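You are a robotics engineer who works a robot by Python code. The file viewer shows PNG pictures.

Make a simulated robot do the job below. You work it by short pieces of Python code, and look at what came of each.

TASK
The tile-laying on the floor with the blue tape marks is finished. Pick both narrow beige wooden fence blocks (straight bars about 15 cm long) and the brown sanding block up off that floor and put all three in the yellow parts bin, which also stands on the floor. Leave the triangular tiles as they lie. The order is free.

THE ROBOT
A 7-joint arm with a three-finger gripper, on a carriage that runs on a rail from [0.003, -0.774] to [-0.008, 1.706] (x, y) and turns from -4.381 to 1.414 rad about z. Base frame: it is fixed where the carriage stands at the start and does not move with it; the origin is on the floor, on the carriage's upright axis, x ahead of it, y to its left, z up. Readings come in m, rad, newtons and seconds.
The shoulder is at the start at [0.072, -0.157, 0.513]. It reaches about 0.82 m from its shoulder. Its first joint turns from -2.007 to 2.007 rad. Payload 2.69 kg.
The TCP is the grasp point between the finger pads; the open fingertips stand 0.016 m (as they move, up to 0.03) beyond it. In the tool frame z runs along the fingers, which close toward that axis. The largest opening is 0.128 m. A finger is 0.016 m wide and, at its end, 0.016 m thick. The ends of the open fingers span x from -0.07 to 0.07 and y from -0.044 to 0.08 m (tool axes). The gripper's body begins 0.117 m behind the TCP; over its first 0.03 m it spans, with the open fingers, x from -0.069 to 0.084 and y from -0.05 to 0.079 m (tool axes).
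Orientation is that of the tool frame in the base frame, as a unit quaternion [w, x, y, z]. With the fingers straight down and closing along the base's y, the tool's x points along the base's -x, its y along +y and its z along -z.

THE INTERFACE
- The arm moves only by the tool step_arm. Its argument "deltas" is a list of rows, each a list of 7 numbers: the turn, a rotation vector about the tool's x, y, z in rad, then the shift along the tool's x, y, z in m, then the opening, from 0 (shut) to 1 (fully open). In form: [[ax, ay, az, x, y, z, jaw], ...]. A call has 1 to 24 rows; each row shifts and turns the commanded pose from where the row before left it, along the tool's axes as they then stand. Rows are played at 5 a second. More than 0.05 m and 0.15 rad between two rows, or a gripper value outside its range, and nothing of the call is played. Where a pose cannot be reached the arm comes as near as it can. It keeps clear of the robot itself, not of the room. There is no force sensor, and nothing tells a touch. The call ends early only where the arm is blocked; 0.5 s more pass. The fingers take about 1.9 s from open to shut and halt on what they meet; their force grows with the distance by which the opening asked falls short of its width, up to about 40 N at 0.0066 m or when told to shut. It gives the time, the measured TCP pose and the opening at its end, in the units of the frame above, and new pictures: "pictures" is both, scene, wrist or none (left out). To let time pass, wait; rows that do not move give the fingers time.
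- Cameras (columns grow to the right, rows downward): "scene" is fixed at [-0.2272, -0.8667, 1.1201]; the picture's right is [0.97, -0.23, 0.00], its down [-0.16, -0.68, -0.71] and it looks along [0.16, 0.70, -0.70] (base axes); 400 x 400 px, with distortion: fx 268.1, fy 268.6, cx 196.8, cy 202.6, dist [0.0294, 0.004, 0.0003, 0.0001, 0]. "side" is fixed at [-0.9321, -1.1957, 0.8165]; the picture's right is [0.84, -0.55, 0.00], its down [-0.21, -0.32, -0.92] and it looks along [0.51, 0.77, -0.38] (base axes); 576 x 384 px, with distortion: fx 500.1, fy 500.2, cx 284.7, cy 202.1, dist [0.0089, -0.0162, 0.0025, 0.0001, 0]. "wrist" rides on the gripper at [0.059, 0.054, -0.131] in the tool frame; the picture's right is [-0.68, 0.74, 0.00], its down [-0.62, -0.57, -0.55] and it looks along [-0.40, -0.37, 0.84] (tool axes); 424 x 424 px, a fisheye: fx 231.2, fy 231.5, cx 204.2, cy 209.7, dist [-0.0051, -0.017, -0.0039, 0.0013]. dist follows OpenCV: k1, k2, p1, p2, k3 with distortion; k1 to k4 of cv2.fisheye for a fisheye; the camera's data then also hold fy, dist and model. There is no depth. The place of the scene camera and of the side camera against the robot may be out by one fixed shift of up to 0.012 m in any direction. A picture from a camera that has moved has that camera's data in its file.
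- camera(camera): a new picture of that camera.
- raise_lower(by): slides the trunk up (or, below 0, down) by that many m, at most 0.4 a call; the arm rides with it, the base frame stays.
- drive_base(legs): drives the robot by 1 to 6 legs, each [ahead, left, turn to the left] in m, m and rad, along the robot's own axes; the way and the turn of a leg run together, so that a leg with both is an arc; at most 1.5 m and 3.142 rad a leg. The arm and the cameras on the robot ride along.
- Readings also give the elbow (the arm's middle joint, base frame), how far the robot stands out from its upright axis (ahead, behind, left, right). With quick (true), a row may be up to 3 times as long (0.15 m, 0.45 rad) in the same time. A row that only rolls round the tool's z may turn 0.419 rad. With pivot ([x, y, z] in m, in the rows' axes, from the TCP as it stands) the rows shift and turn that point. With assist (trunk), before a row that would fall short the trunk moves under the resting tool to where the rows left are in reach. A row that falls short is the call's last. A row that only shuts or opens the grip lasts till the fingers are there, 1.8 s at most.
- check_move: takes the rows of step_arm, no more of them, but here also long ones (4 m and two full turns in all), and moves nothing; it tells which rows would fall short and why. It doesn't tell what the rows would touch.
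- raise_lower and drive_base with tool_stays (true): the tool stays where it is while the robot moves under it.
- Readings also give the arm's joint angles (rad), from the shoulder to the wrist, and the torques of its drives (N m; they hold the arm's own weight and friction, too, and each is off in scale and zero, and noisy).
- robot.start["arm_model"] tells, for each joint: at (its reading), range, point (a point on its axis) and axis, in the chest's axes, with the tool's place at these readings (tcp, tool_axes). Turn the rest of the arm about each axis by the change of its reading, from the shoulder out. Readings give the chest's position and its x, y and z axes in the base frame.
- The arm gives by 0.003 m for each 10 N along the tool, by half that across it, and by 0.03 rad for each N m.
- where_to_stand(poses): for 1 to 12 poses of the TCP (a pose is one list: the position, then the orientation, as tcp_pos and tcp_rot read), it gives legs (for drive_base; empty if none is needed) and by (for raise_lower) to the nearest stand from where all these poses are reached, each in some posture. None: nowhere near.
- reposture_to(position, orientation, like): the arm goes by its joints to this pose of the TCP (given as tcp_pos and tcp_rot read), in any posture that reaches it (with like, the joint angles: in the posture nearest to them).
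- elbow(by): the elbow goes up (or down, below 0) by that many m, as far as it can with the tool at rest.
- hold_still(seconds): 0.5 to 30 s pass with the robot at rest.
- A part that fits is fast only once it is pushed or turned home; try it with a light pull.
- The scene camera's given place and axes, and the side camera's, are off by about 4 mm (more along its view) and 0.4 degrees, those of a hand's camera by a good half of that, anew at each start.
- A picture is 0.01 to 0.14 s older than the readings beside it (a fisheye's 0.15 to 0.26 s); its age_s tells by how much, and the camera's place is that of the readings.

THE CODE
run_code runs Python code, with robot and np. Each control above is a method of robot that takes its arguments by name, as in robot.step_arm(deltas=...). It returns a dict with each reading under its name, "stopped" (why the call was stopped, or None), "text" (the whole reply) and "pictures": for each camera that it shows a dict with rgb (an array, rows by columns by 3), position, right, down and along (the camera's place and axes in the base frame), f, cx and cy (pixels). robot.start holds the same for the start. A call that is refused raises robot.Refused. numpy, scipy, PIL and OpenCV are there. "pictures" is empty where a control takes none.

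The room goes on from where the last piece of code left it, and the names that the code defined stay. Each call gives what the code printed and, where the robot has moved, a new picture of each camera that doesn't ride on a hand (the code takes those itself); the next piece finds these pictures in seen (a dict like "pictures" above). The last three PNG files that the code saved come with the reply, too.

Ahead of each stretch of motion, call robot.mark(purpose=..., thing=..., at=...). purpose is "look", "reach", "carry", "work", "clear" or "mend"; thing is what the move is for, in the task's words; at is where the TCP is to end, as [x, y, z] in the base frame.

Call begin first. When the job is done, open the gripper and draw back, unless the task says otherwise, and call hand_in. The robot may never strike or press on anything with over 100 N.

Request:
begin()

```text
The code runs in /workdir/runs/start0.
clock: 0.0
tcp_pos: [-0.024, -0.4257, 0.3715]
tcp_rot: [0.0, 0.001, 1.0, 0.0]
gripper_width: 0.1284
joint angles: [1.492, 0.421, 0.251, 2.164, -0.222, 0.846, -2.133]
joint torques: [0.57, -1.07, -9.58, -4.35, -0.04, 0.01, 0.08]
elbow: [0.0352, -0.2564, 0.8014]
trunk travel left (down, up): [-0.15, 0.84]
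robot x, y, heading: [-0.0042, 0.0028, -0.003]
stands out: [0.219, 0.219, 1.917, 0.984]
chest position: [-0.0005, 0.0008, 0.5324]
chest axes: [[1.0, 0.0, 0.0], [0.0, 1.0, 0.0], [0.0, 0.0, 1.0]]
at 0 s; pictures: scene, side
```

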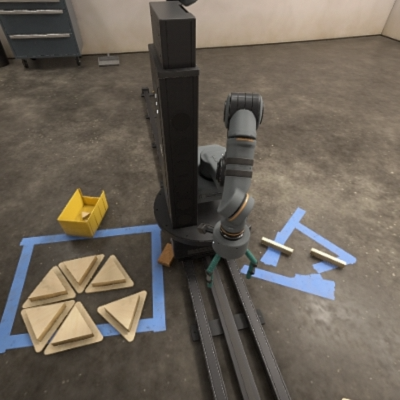

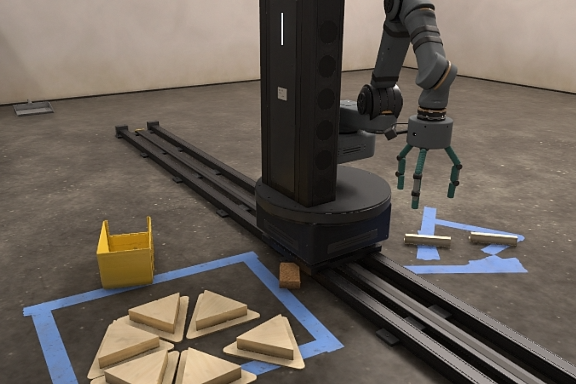

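```python
import json, cv2
from PIL import Image
s=robot.start
for k,v in s.items():
    if k=='pictures':
        for c,p in v.items():
            print(c,{a:(b if a!='rgb' else b.shape) for a,b in p.items()})
    else: print(k,v)
def save(rgb,name,box=None,k=3):
    im=Image.fromarray(rgb)
    if box: im=im.crop(box)
    im=im.resize((int(im.width*k),int(im.height*k)),Image.BICUBIC); im.save(name)
save(s['pictures']['scene']['rgb'],'a.png',k=3)
save(s['pictures']['side']['rgb'],'b.png',k=2.5)
w=robot.camera(camera='wrist')
print({a:(b if a!='rgb' else b.shape) for a,b in w['pictures']['wrist'].items()})
save(w['pictures']['wrist']['rgb'],'c.png',k=2.5)
```

```text
stopped None
text clock: 0.0
tcp_pos: [-0.024, -0.4257, 0.3715]
tcp_rot: [0.0, 0.001, 1.0, 0.0]
gripper_width: 0.1284
joint angles: [1.492, 0.421, 0.251, 2.164, -0.222, 0.846, -2.133]
joint torques: [0.57, -1.07, -9.58, -4.35, -0.04, 0.01, 0.08]
elbow: [0.0352, -0.2564, 0.8014]
trunk travel left (down, up): [-0.15, 0.84]
robot x, y, heading: [-0.0042, 0.0028, -0.003]
stands out: [0.219, 0.219, 1.917, 0.984]
chest position: [-0.0005, 0.0008, 0.5324]
chest axes: [[1.0, 0.0, 0.0], [0.0, 1.0, 0.0], [0.0, 0.0, 1.0]]
clock 0.0
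tcp_pos [-0.024, -0.4257, 0.3715]
tcp_rot [0.0, 0.001, 1.0, 0.0]
gripper_width 0.1284
joint angles [1.492, 0.421, 0.251, 2.164, -0.222, 0.846, -2.133]
joint torques [0.57, -1.07, -9.58, -4.35, -0.04, 0.01, 0.08]
elbow [0.0352, -0.2564, 0.8014]
trunk travel left (down, up) [-0.15, 0.84]
robot x, y, heading [-0.0042, 0.0028, -0.003]
stands out [0.219, 0.219, 1.917, 0.984]
chest position [-0.0005, 0.0008, 0.5324]
chest axes [[1.0, 0.0, 0.0], [0.0, 1.0, 0.0], [0.0, 0.0, 1.0]]
scene {'position': array([-0.2272, -0.8667,  1.1201]), 'right': array([ 0.9739, -0.2269,  0.    ]), 'down': array([-0.1587, -0.6811, -0.7147]), 'along': array([ 0.1622,  0.6961, -0.6994]), 'f': 268.1, 'cx': 196.8, 'cy': 202.6, 'fy': 268.6, 'dist': array([0.0294, 0.004 , 0.0003, 0.0001, 0.    ]), 'model': 'radial', 'age_s': 0.092, 'rgb': (400, 400, 3)}
wrist {'position': array([-0.083 , -0.3723,  0.5034]), 'right': array([ 0.6769,  0.7361, -0.0018]), 'down': array([ 0.6168, -0.5658,  0.5472]), 'along': array([ 0.4018, -0.3715, -0.837 ]), 'f': 231.2, 'cx': 204.2, 'cy': 209.7, 'fy': 231.5, 'dist': array([-0.0051, -0.017 , -0.0039,  0.0013]), 'model': 'fisheye', 'age_s': 0.238, 'rgb': (424, 424, 3)}
side {'position': array([-0.9321, -1.1957,  0.8165]), 'right': array([ 0.8351, -0.5501,  0.    ]), 'down': array([-0.2113, -0.3208, -0.9233]), 'along': array([ 0.5079,  0.771 , -0.3841]), 'f': 500.1, 'cx': 284.7, 'cy': 202.1, 'fy': 500.2, 'dist': array([ 0.0089, -0.0162,  0.0025,  0.0001,  0.    ]), 'model': 'radial', 'age_s': 0.109, 'rgb': (384, 576, 3)}
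arm_model {'at': [1.49243, 0.41993, 0.25133, 2.16351, -0.22201, 0.84596, -2.13349], 'range': [[-1.95477, 1.95477], [-2.35619, 2.35619], [-0.31416, 2.70526], [0.03491, 2.56563], [-2.86234, 2.86234], [-2.86234, 2.86234], [-3.00197, 3.00197]], 'point': [[0.06, 0.0, -0.1], [0.0723, -0.1565, -0.02], [0.0723, -0.1565, 0.0], [0.037, -0.2559, 0.2695], [0.0116, -0.3273, 0.237], [-0.0237, -0.4265, 0.1186], [-0.0237, -0.4265, 0.0486]], 'axis': [[0.0, 0.0, -1.0], [0.0, 0.0, -1.0], [0.9422, -0.3349, 0.0], [0.9422, -0.3349, 0.0], [-0.2226, -0.6261, -0.7473], [0.7323, -0.4618, -0.5005], [-0.0004, 0.0001, -1.0]], 'slides': [False, False, False, False, False, False, False], 'tcp': [-0.0238, -0.4265, -0.1614], 'tool_axes': [[-1.0, -0.0001, 0.0004], [-0.0001, 1.0, 0.0001], [-0.0004, 0.0001, -1.0]]}
{'position': array([-0.083 , -0.3723,  0.5034]), 'right': array([ 0.6769,  0.7361, -0.0018]), 'down': array([ 0.6168, -0.5658,  0.5472]), 'along': array([ 0.4018, -0.3715, -0.837 ]), 'f': 231.2, 'cx': 204.2, 'cy': 209.7, 'fy': 231.5, 'dist': array([-0.0051, -0.017 , -0.0039,  0.0013]), 'model': 'fisheye', 'age_s': 0.238, 'rgb': (424, 424, 3)}
at 0 s; pictures: a.png, b.png, c.png
```

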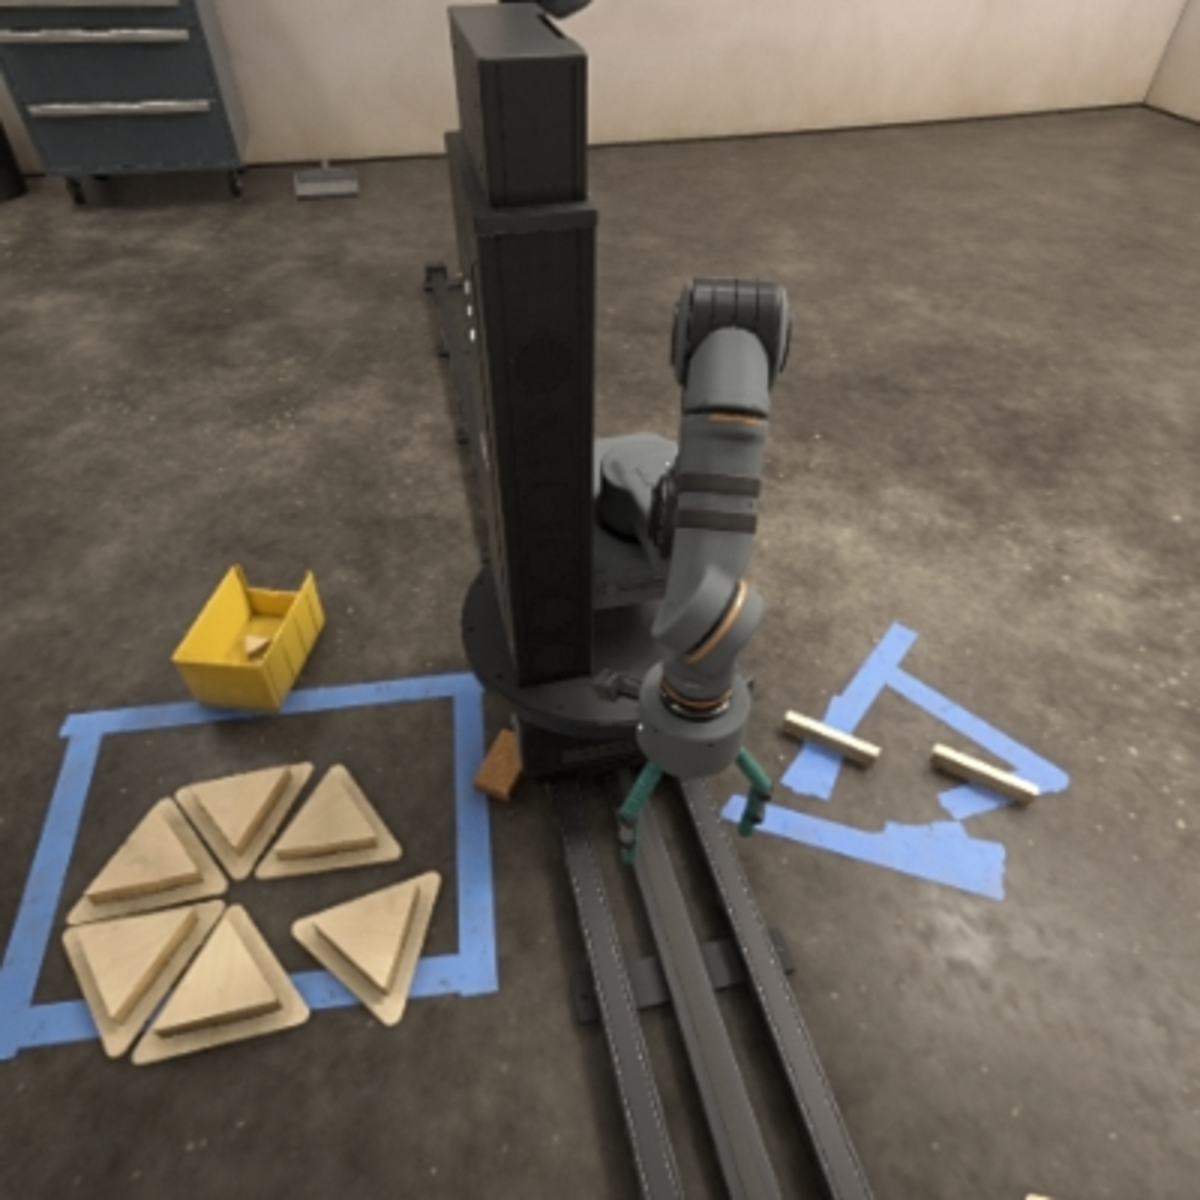

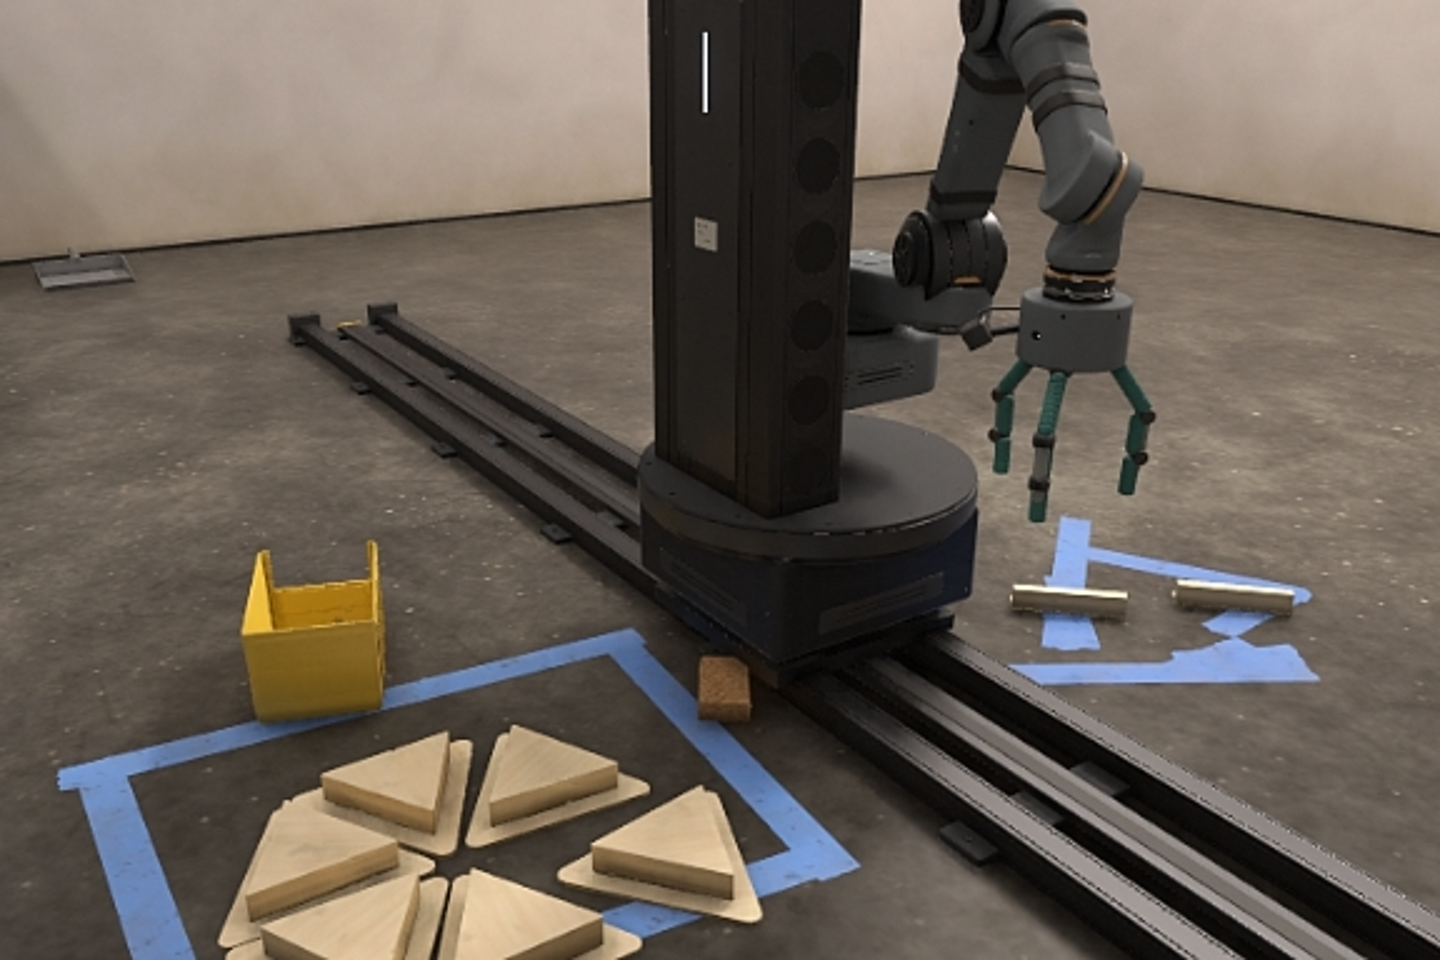

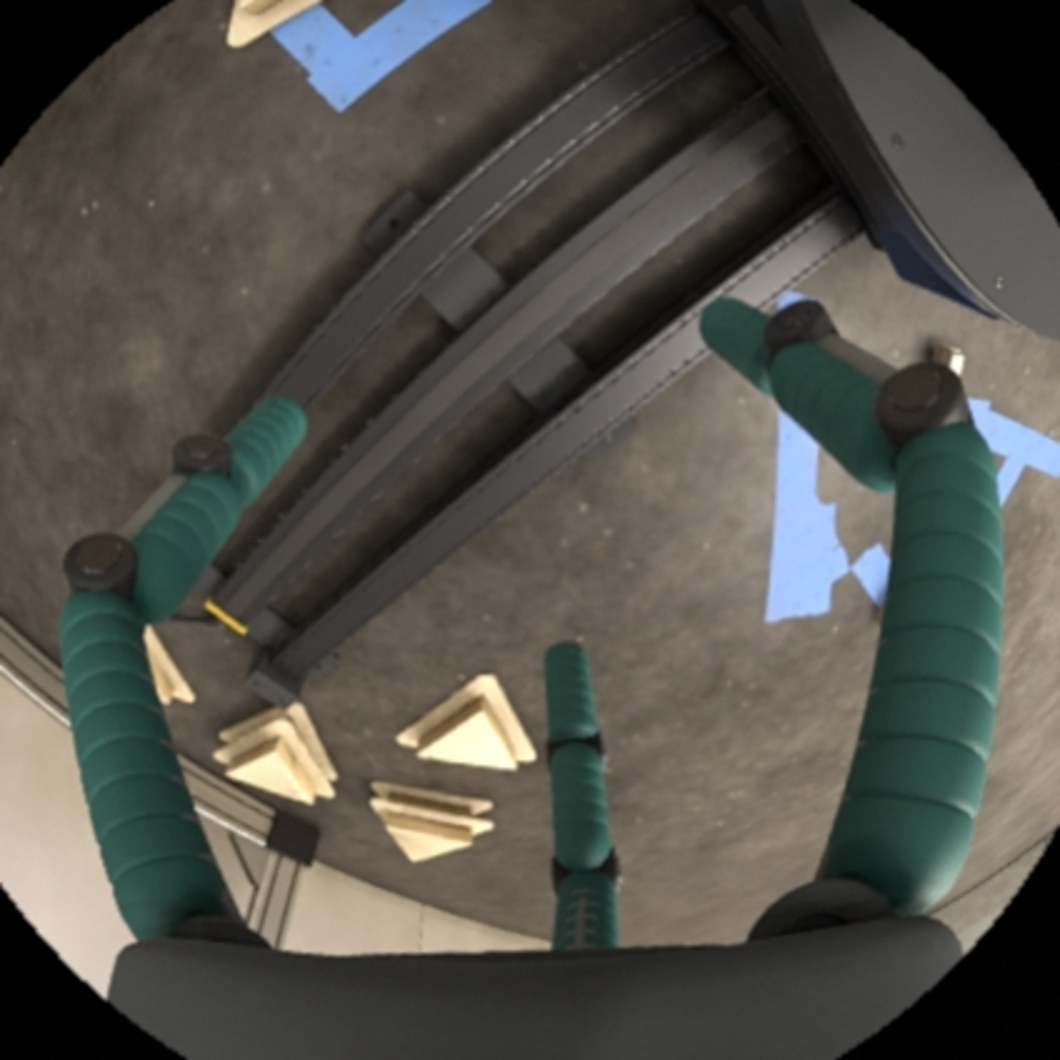

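```python
from scipy.spatial.transform import Rotation as Rot
def K(p): return np.array([[p['f'],0,p['cx']],[0,p['fy'],p['cy']],[0,0,1.]])
def Rc(p): return np.array([p['right'],p['down'],p['along']]).T
def ray(p,u,v):
    pt=np.array([[[u,v]]],float)
    if p['model']=='fisheye':
        x=(u-p['cx'])/p['f']; y=(v-p['cy'])/p['fy']; td=np.hypot(x,y); th=td; k=p['dist']
        for i in range(30): th=td/(1+k[0]*th**2+k[1]*th**4+k[2]*th**6+k[3]*th**8)
        d=np.array([np.sin(th)*x/max(td,1e-9),np.sin(th)*y/max(td,1e-9),np.cos(th)])
    else:
        n=cv2.undistortPoints(pt,K(p),np.array(p['dist']))[0,0]; d=np.array([n[0],n[1],1])
    d=Rc(p)@d; return np.array(p['position']),d/np.linalg.norm(d)
def onz(p,u,v,z=0):
    o,d=ray(p,u,v); return o+d*(z-o[2])/d[2]
def proj(p,X):
    X=np.atleast_2d(np.array(X,float)); c=(X-p['position'])@Rc(p)
    if p['model']=='fisheye':
        r=np.hypot(c[:,0],c[:,1]); th=np.arctan2(r,c[:,2]); k=p['dist']
        td=th*(1+k[0]*th**2+k[1]*th**4+k[2]*th**6+k[3]*th**8)
        return np.c_[p['f']*td*c[:,0]/r+p['cx'],p['fy']*td*c[:,1]/r+p['cy']]
    return cv2.projectPoints(c,np.zeros(3),np.zeros(3),K(p),np.array(p['dist']))[0][:,0]
def tri(*rs):
    A=np.zeros((3,3));b=np.zeros(3)
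    for o,d in rs:
        M=np.eye(3)-np.outer(d,d);A+=M;b+=M@o
    X=np.linalg.solve(A,b)
    return X,[float(np.linalg.norm(np.cross(X-o,d))) for o,d in rs]
from PIL import ImageDraw
def zoom(rgb,box,k,name=None,step=10,pts=None,lines=None,gain=1):
    im=Image.fromarray(np.clip(rgb*float(gain),0,255).astype(np.uint8)).crop(box); im=im.resize((im.width*k,im.height*k),Image.BICUBIC)
    d=ImageDraw.Draw(im)
    f=lambda q:((q[0]-box[0]+.5)*k,(q[1]-box[1]+.5)*k)
    for u in range((box[0]+step-1)//step*step,box[2],step):
        x=f((u,0))[0]; d.line([(x,0),(x,8)],fill='white'); d.text((x+2,8),str(u),fill='white')
    for v in range((box[1]+step-1)//step*step,box[3],step):
        y=f((0,v))[1]; d.line([(0,y),(8,y)],fill='white'); d.text((10,y-4),str(v),fill='white')
    for q in (pts if pts is not None else []):
        x,y=f(q); d.ellipse([x-3,y-3,x+3,y+3],outline='red')
    for L in (lines or []):
        d.line([f(q) for q in L],fill='red')
    if name: im.save(name)
    return im
def hcat(ims,name):
    W=sum(i.width for i in ims);H=max(i.height for i in ims);o=Image.new('RGB',(W,H));x=0
    for i in ims:o.paste(i,(x,0));x+=i.width
    o.save(name)
def avg(cam,n=6):
    ps=[robot.camera(camera=cam)['pictures'][cam] for i in range(n)]
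    p=dict(ps[0]); p['rgb']=np.mean([q['rgb'] for q in ps],0).astype(np.uint8); return p
sc=avg('scene'); sd=avg('side'); w0=w['pictures']['wrist']
hcat([zoom(sc['rgb'],(250,220,360,280),8),zoom(sd['rgb'],(395,215,530,265),7)],'a.png')
hcat([zoom(sc['rgb'],(145,230,190,280),16,step=5,gain=1.3),zoom(sd['rgb'],(265,250,315,300),16,step=5,gain=1.3)],'b.png')
hcat([zoom(sc['rgb'],(50,180,115,245),12,step=5),zoom(sd['rgb'],(88,208,168,298),10,step=5)],'c.png')
```

```text
at 0 s; pictures: a.png, b.png, c.png
```

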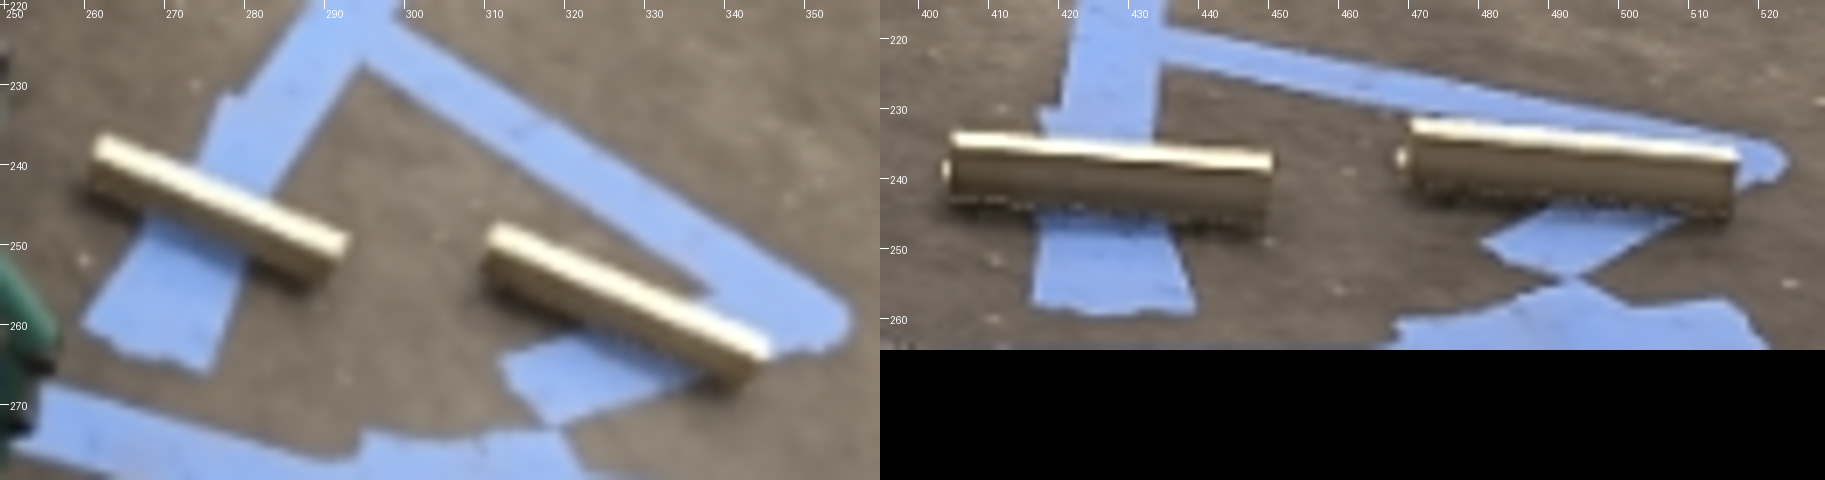

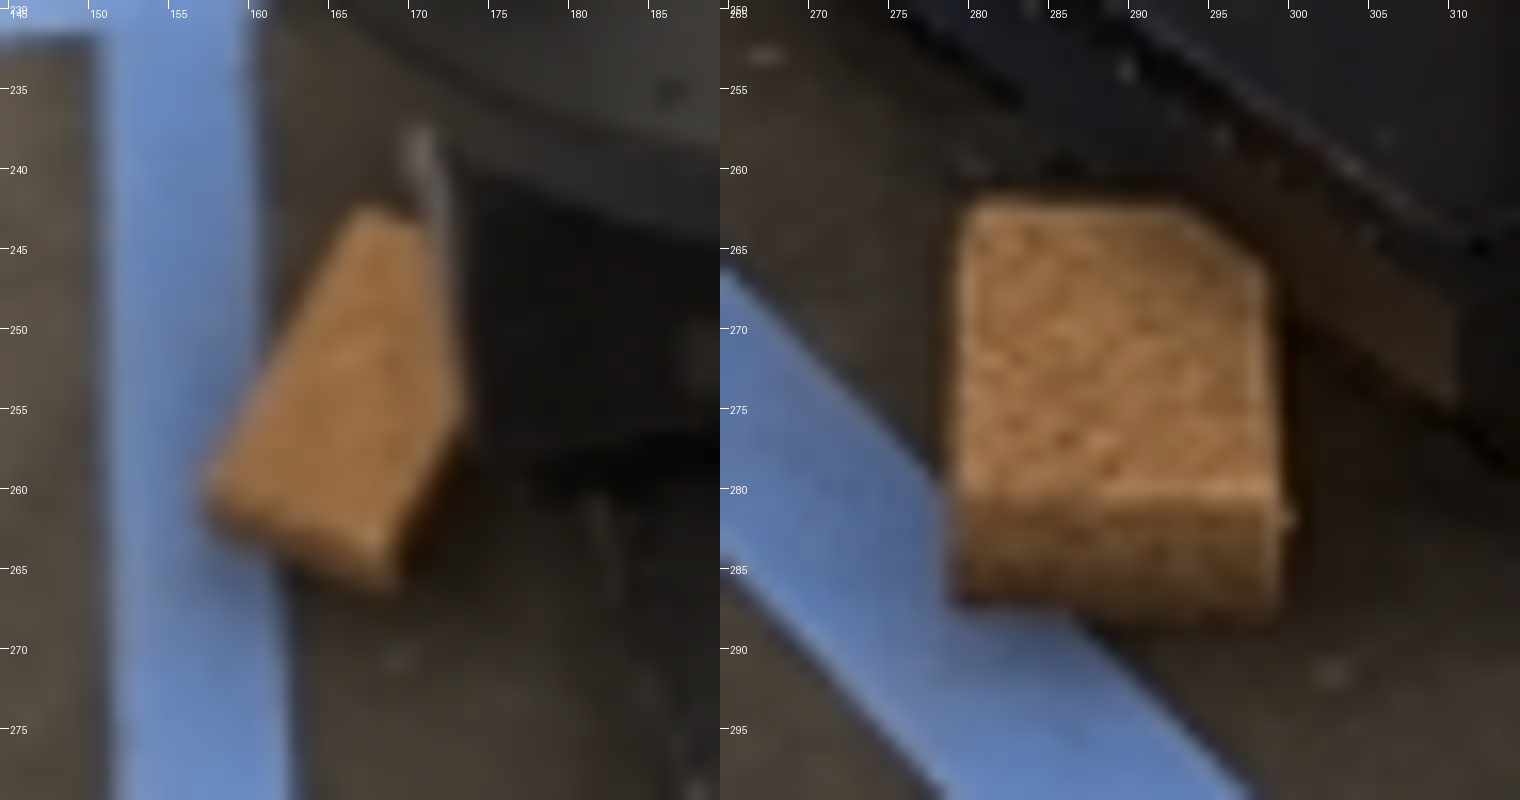

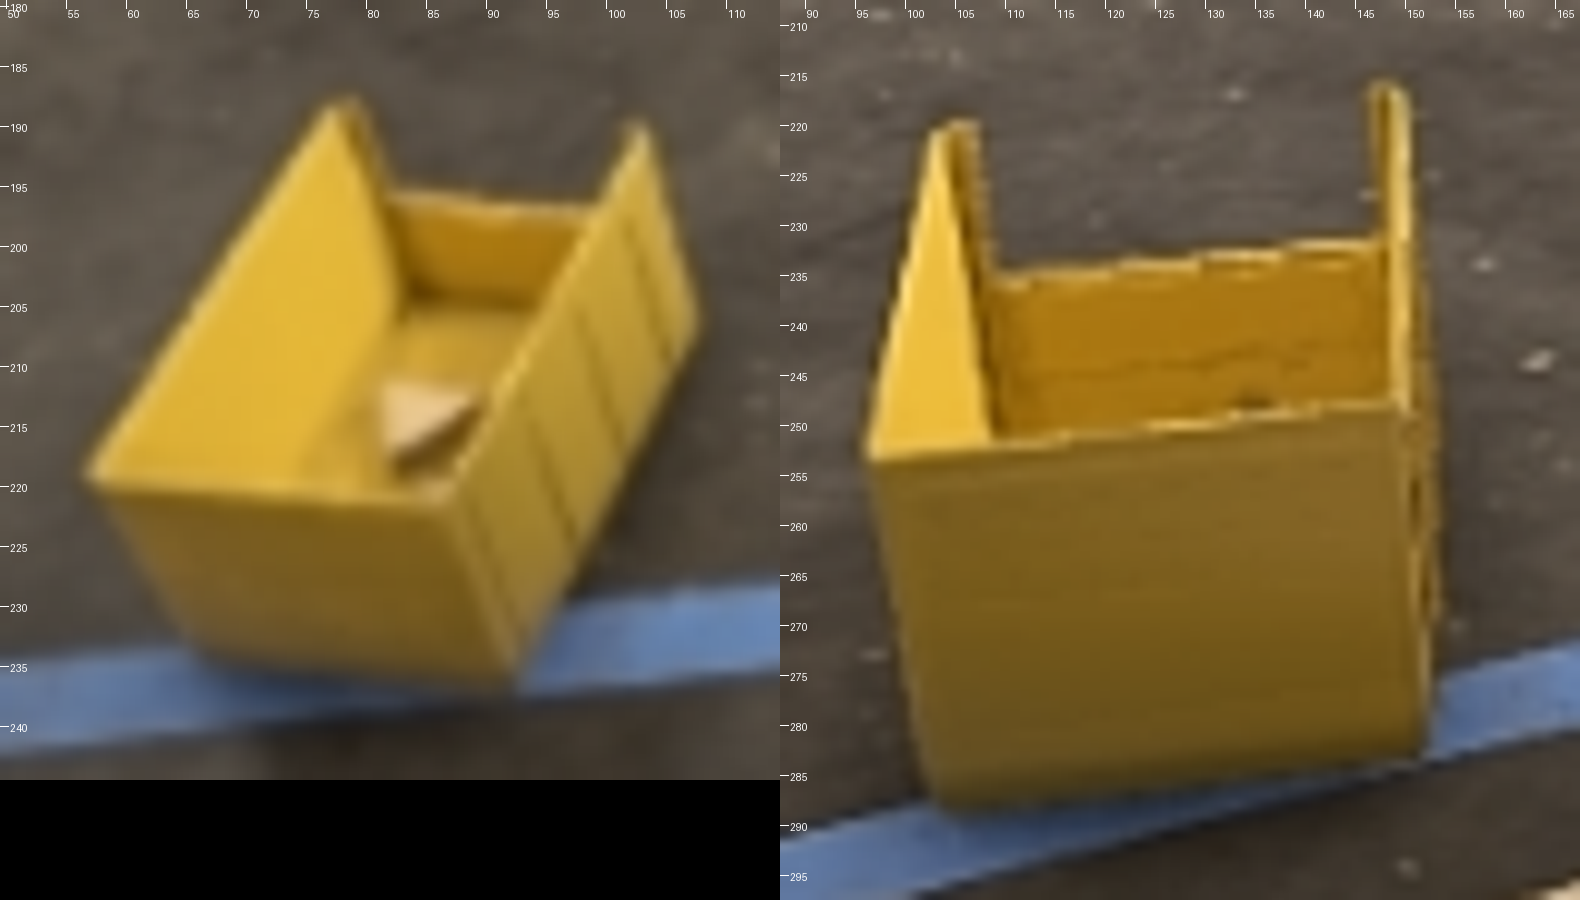

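```python
np.set_printoptions(precision=4,suppress=True,linewidth=150)
def T(n,a,b):
    X,e=tri(ray(sc,*a),ray(sd,*b)); print(n,X,np.round(e,4)); return X
T('barA L',(261.8,237.6),(404.8,234.2));T('barA R',(292.3,250.0),(450.3,237.4))
T('barB L',(311,248.6),(470.6,232.3));T('barB R',(345.3,263.2),(516.8,236.4))
T('blk NL',(157,260.3),(278.7,280.4));T('blk NR',(168.3,263.6),(299.2,280.2));T('blk FL',(166.8,242.2),(279.8,262.3))
T('blk NRb',(168.8,266.6),(299.2,288))
T('bin NL',(56.8,219.3),(96.3,253));T('bin NR',(86.8,221.3),(150.2,248))
T('bin FL',(77.3,187.8),(103,220));T('bin FR',(103,189.5),(149.7,215.8))
T('bin NLb',(66,234),(102.7,289));T('bin NRb',(92.5,237),(152.2,283))
T('bin lipL',(82,195.5),(109,235.3))
T('tape',(275.5,266.2),(439.5,259));T('tape',(259.7,260),(416,258));T('tape',(312,264.5),(480.3,249));T('tape',(318.7,272.8),(493,254.3))
for q in [(259.7,260),(275.5,266.2),(312,264.5),(318.7,272.8)]: print(onz(sc,*q))
for q in [(416,258),(439.5,259),(480.3,249),(493,254.3)]: print(onz(sd,*q))
print(onz(sc,85,214,.02))
```

```text
barA L [ 0.2872 -0.1114  0.0388] [0.0009 0.0009]
barA R [ 0.4012 -0.2151  0.0385] [0.0011 0.0011]
barB L [ 0.4934 -0.2277  0.0386] [0.0012 0.0012]
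barB R [ 0.6049 -0.3352  0.0369] [0.0021 0.0021]
blk NL [-0.2479 -0.1258  0.0388] [0.0005 0.0005]
blk NR [-0.1981 -0.1579  0.0399] [0.0007 0.0007]
blk FL [-0.1861 -0.0328  0.0377] [0.0016 0.0016]
blk NRb [-0.1975 -0.1571  0.0128] [0.001 0.001]
bin NL [-0.6889  0.147   0.1406] [0.0025 0.0025]
bin NR [-0.5485  0.1043  0.1352] [0.0037 0.0037]
bin FL [-0.6121  0.3682  0.1396] [0.0027 0.0027]
bin FR [-0.4743  0.3198  0.1397] [0.0044 0.0044]
bin NLb [-0.6865  0.1539  0.0179] [0.0033 0.0033]
bin NRb [-0.5536  0.1034  0.0178] [0.0019 0.0019]
bin lipL [-0.6024  0.362   0.0846] [0.0036 0.0036]
tape [ 0.297  -0.263   0.0072] [0.002 0.002]
tape [ 0.238  -0.2142  0.0065] [0.0014 0.0014]
tape [ 0.47   -0.2924  0.0073] [0.0024 0.0024]
tape [ 0.4778 -0.3378  0.0049] [0.0029 0.0029]
[ 0.2412 -0.2118  0.    ]
[ 0.3012 -0.2611  0.    ]
[ 0.4755 -0.2909  0.    ]
[ 0.4821 -0.3382  0.    ]
[ 0.2472 -0.2048  0.    ]
[ 0.3077 -0.2524  0.    ]
[ 0.482  -0.2817  0.    ]
[ 0.4856 -0.3296 -0.    ]
[-0.602   0.2816  0.02  ]
at 0 s; pictures: none, as the robot has not moved
```

```python
def gam(rgb,g=0.5): return (255*(rgb/255.)**g).astype(np.uint8)
hcat([zoom(gam(sd['rgb']),(245,160,405,310),6),zoom(gam(sc['rgb']),(145,185,265,305),7)],'a.png')
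hcat([zoom(gam(sd['rgb'],.7),(378,105,473,215),9),zoom(gam(sc['rgb'],.7),(190,215,265,295),12)],'b.png')
am=s['arm_model']; AT=np.array(am['at']); RNG=np.array(am['range']); PT=np.array(am['point']); AX=np.array(am['axis']); AX/=np.linalg.norm(AX,axis=1)[:,None]
def fk(q):
    R=np.eye(3);t=np.zeros(3);P=[]
    for i in range(7):
        P.append(R@PT[i]+t)
        Ri=Rot.from_rotvec(AX[i]*(q[i]-AT[i])).as_matrix()
        t=t+R@(PT[i]-Ri@PT[i]);R=R@Ri
    return R@np.array(am['tcp'])+t,R@np.array(am['tool_axes']).T,np.array(P)
def Rdown(deg):
    a=np.radians(deg); x=np.array([np.cos(a),np.sin(a),0]); z=np.array([0,0,-1.]); return np.array([x,np.cross(z,x),z]).T
def quat(R): q=Rot.from_matrix(R).as_quat(); return [float(q[3]),float(q[0]),float(q[1]),float(q[2])]
def Rq(q): return Rot.from_quat([q[1],q[2],q[3],q[0]]).as_matrix()
def pose(p,deg): return [float(v) for v in p]+quat(Rdown(deg))
print(np.linalg.norm(PT[3]-PT[2]),np.linalg.norm(PT[5]-PT[3]))
for P in ([pose([.549,-.281,.034],136),pose([.549,-.281,.2],136)],
          [pose([.344,-.163,.034],137),pose([-.19,-.095,.034],56),pose([-.58,.235,.04],71),pose([-.58,.235,.22],71)],
          [pose([.549,-.281,.034],136),pose([.344,-.163,.034],137),pose([-.19,-.095,.034],56),pose([-.58,.235,.04],71),pose([-.58,.235,.22],71)]):
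    print(robot.where_to_stand(poses=P)['text'])
```

```text
0.289407498175151 0.23571096707620542
legs: [[0.0003, -0.07, 0.0], [0.0, 0.0, 0.524]]
by: -0.1
legs: None
by: None
legs: None
by: None
at 0 s; pictures: scene, side, a.png, b.png
```

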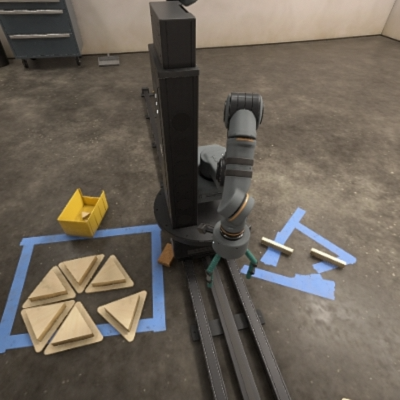

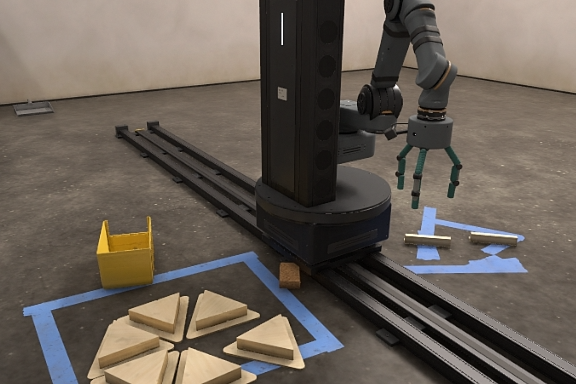

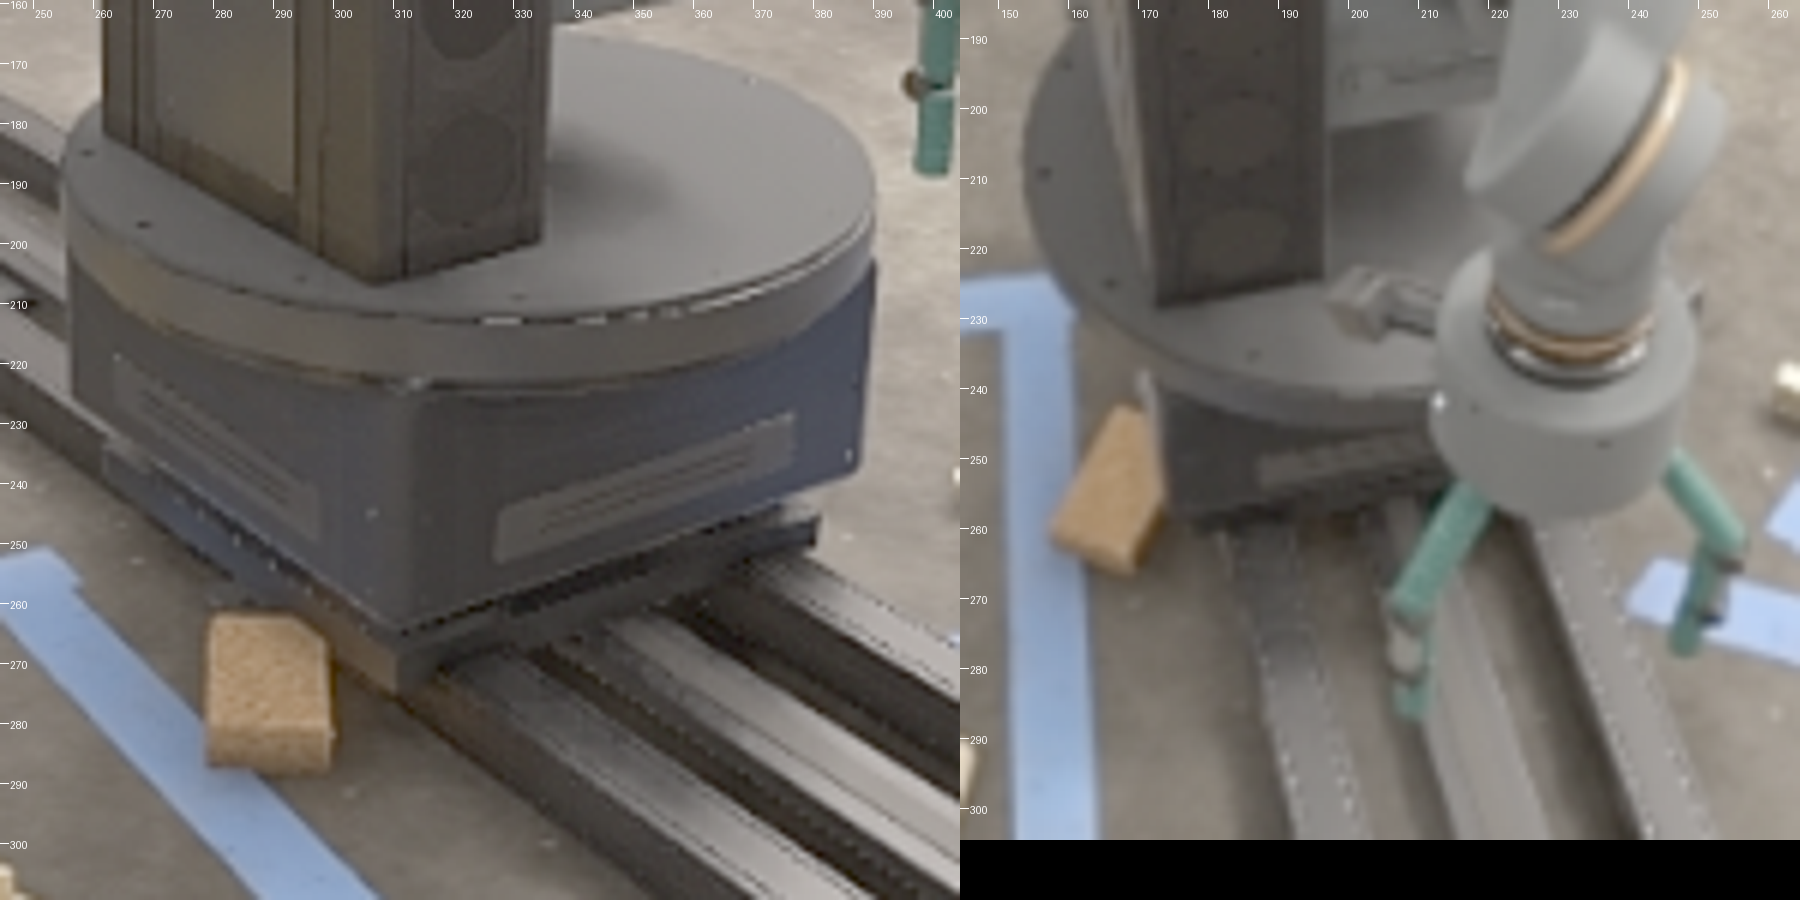

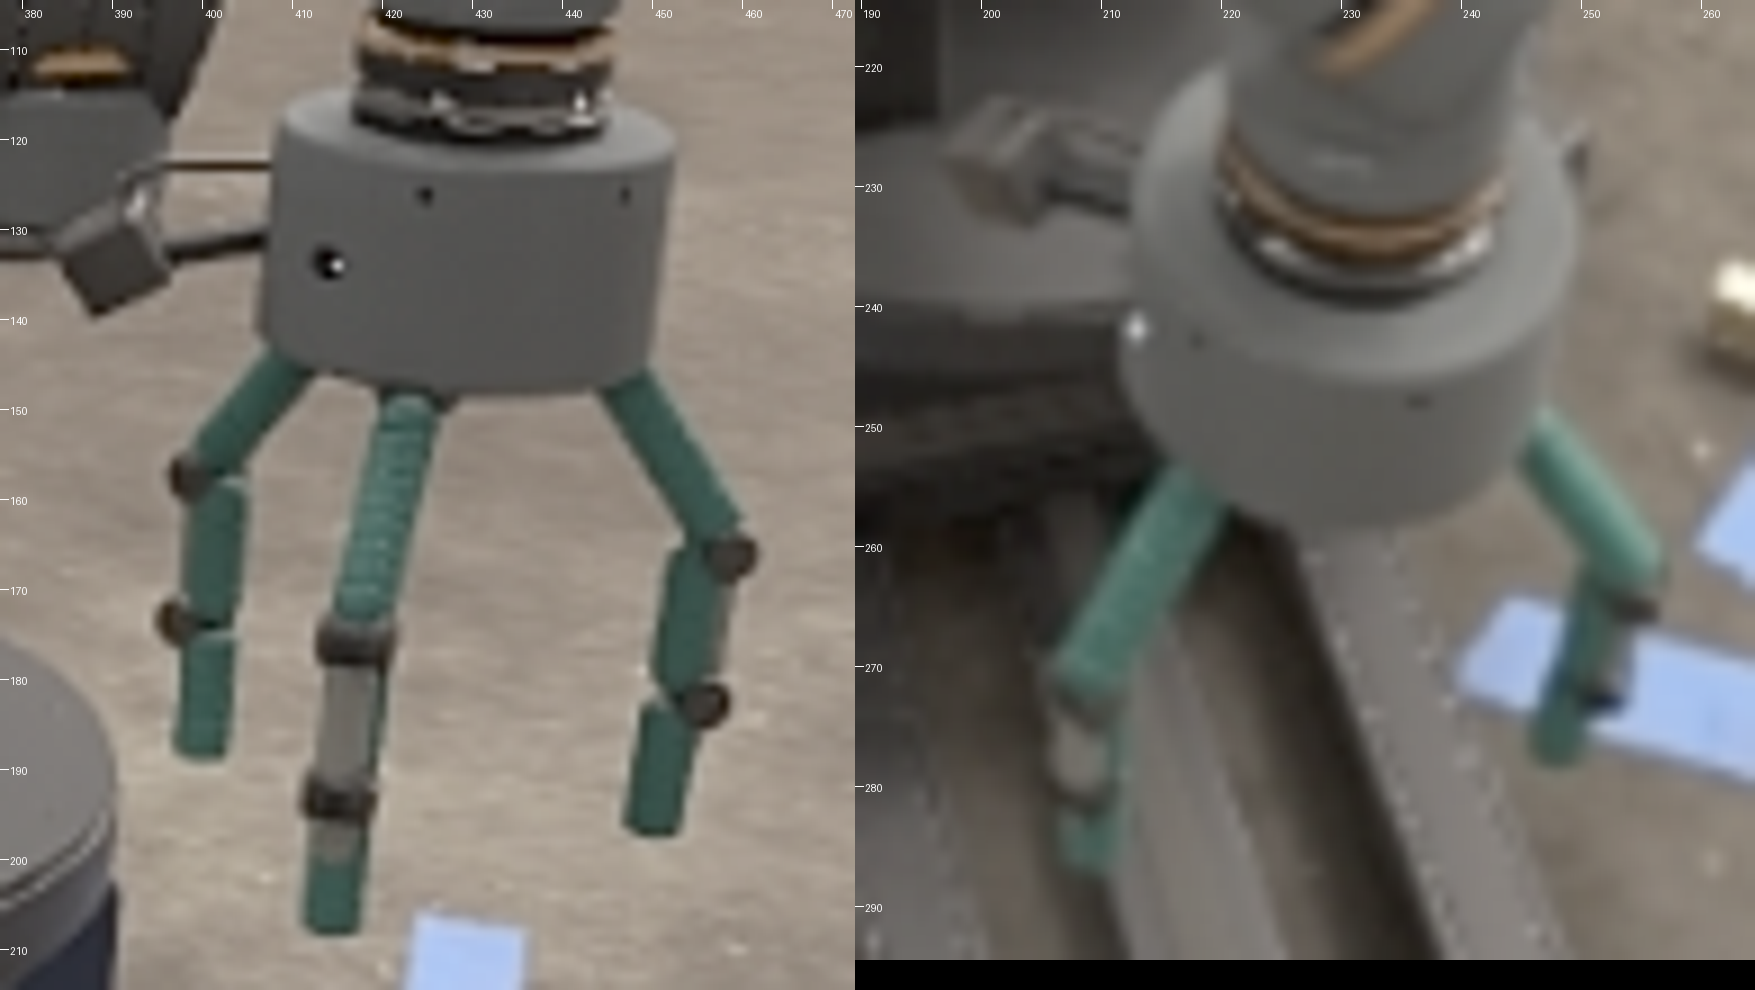

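```python
w0=avg('wrist')
hcat([zoom(w0['rgb'],(80,0,200,60),8),zoom(w0['rgb'],(295,110,400,260),6)],'a.png')
hcat([zoom(sc['rgb'],(115,305,175,350),12),zoom(sc['rgb'],(235,255,345,305),9)],'b.png')
hcat([zoom(sd['rgb'],(285,320,350,380),10),zoom(sd['rgb'],(395,245,535,280),8)],'c.png')
print(robot.check_move(deltas=[[0,0,0.77,-0.573,0.145,0.2,0.7],[0,0,0,0,0,0.137,0.7]])['text'])
print(robot.check_move(deltas=[[0,0,0.77,-0.368,0.263,0.2,0.7],[0,0,0,0,0,0.137,0.7]])['text'])
```

```text
every row is in reach
every row is in reach
at 0 s; pictures: scene, side, a.png, b.png, c.png
```

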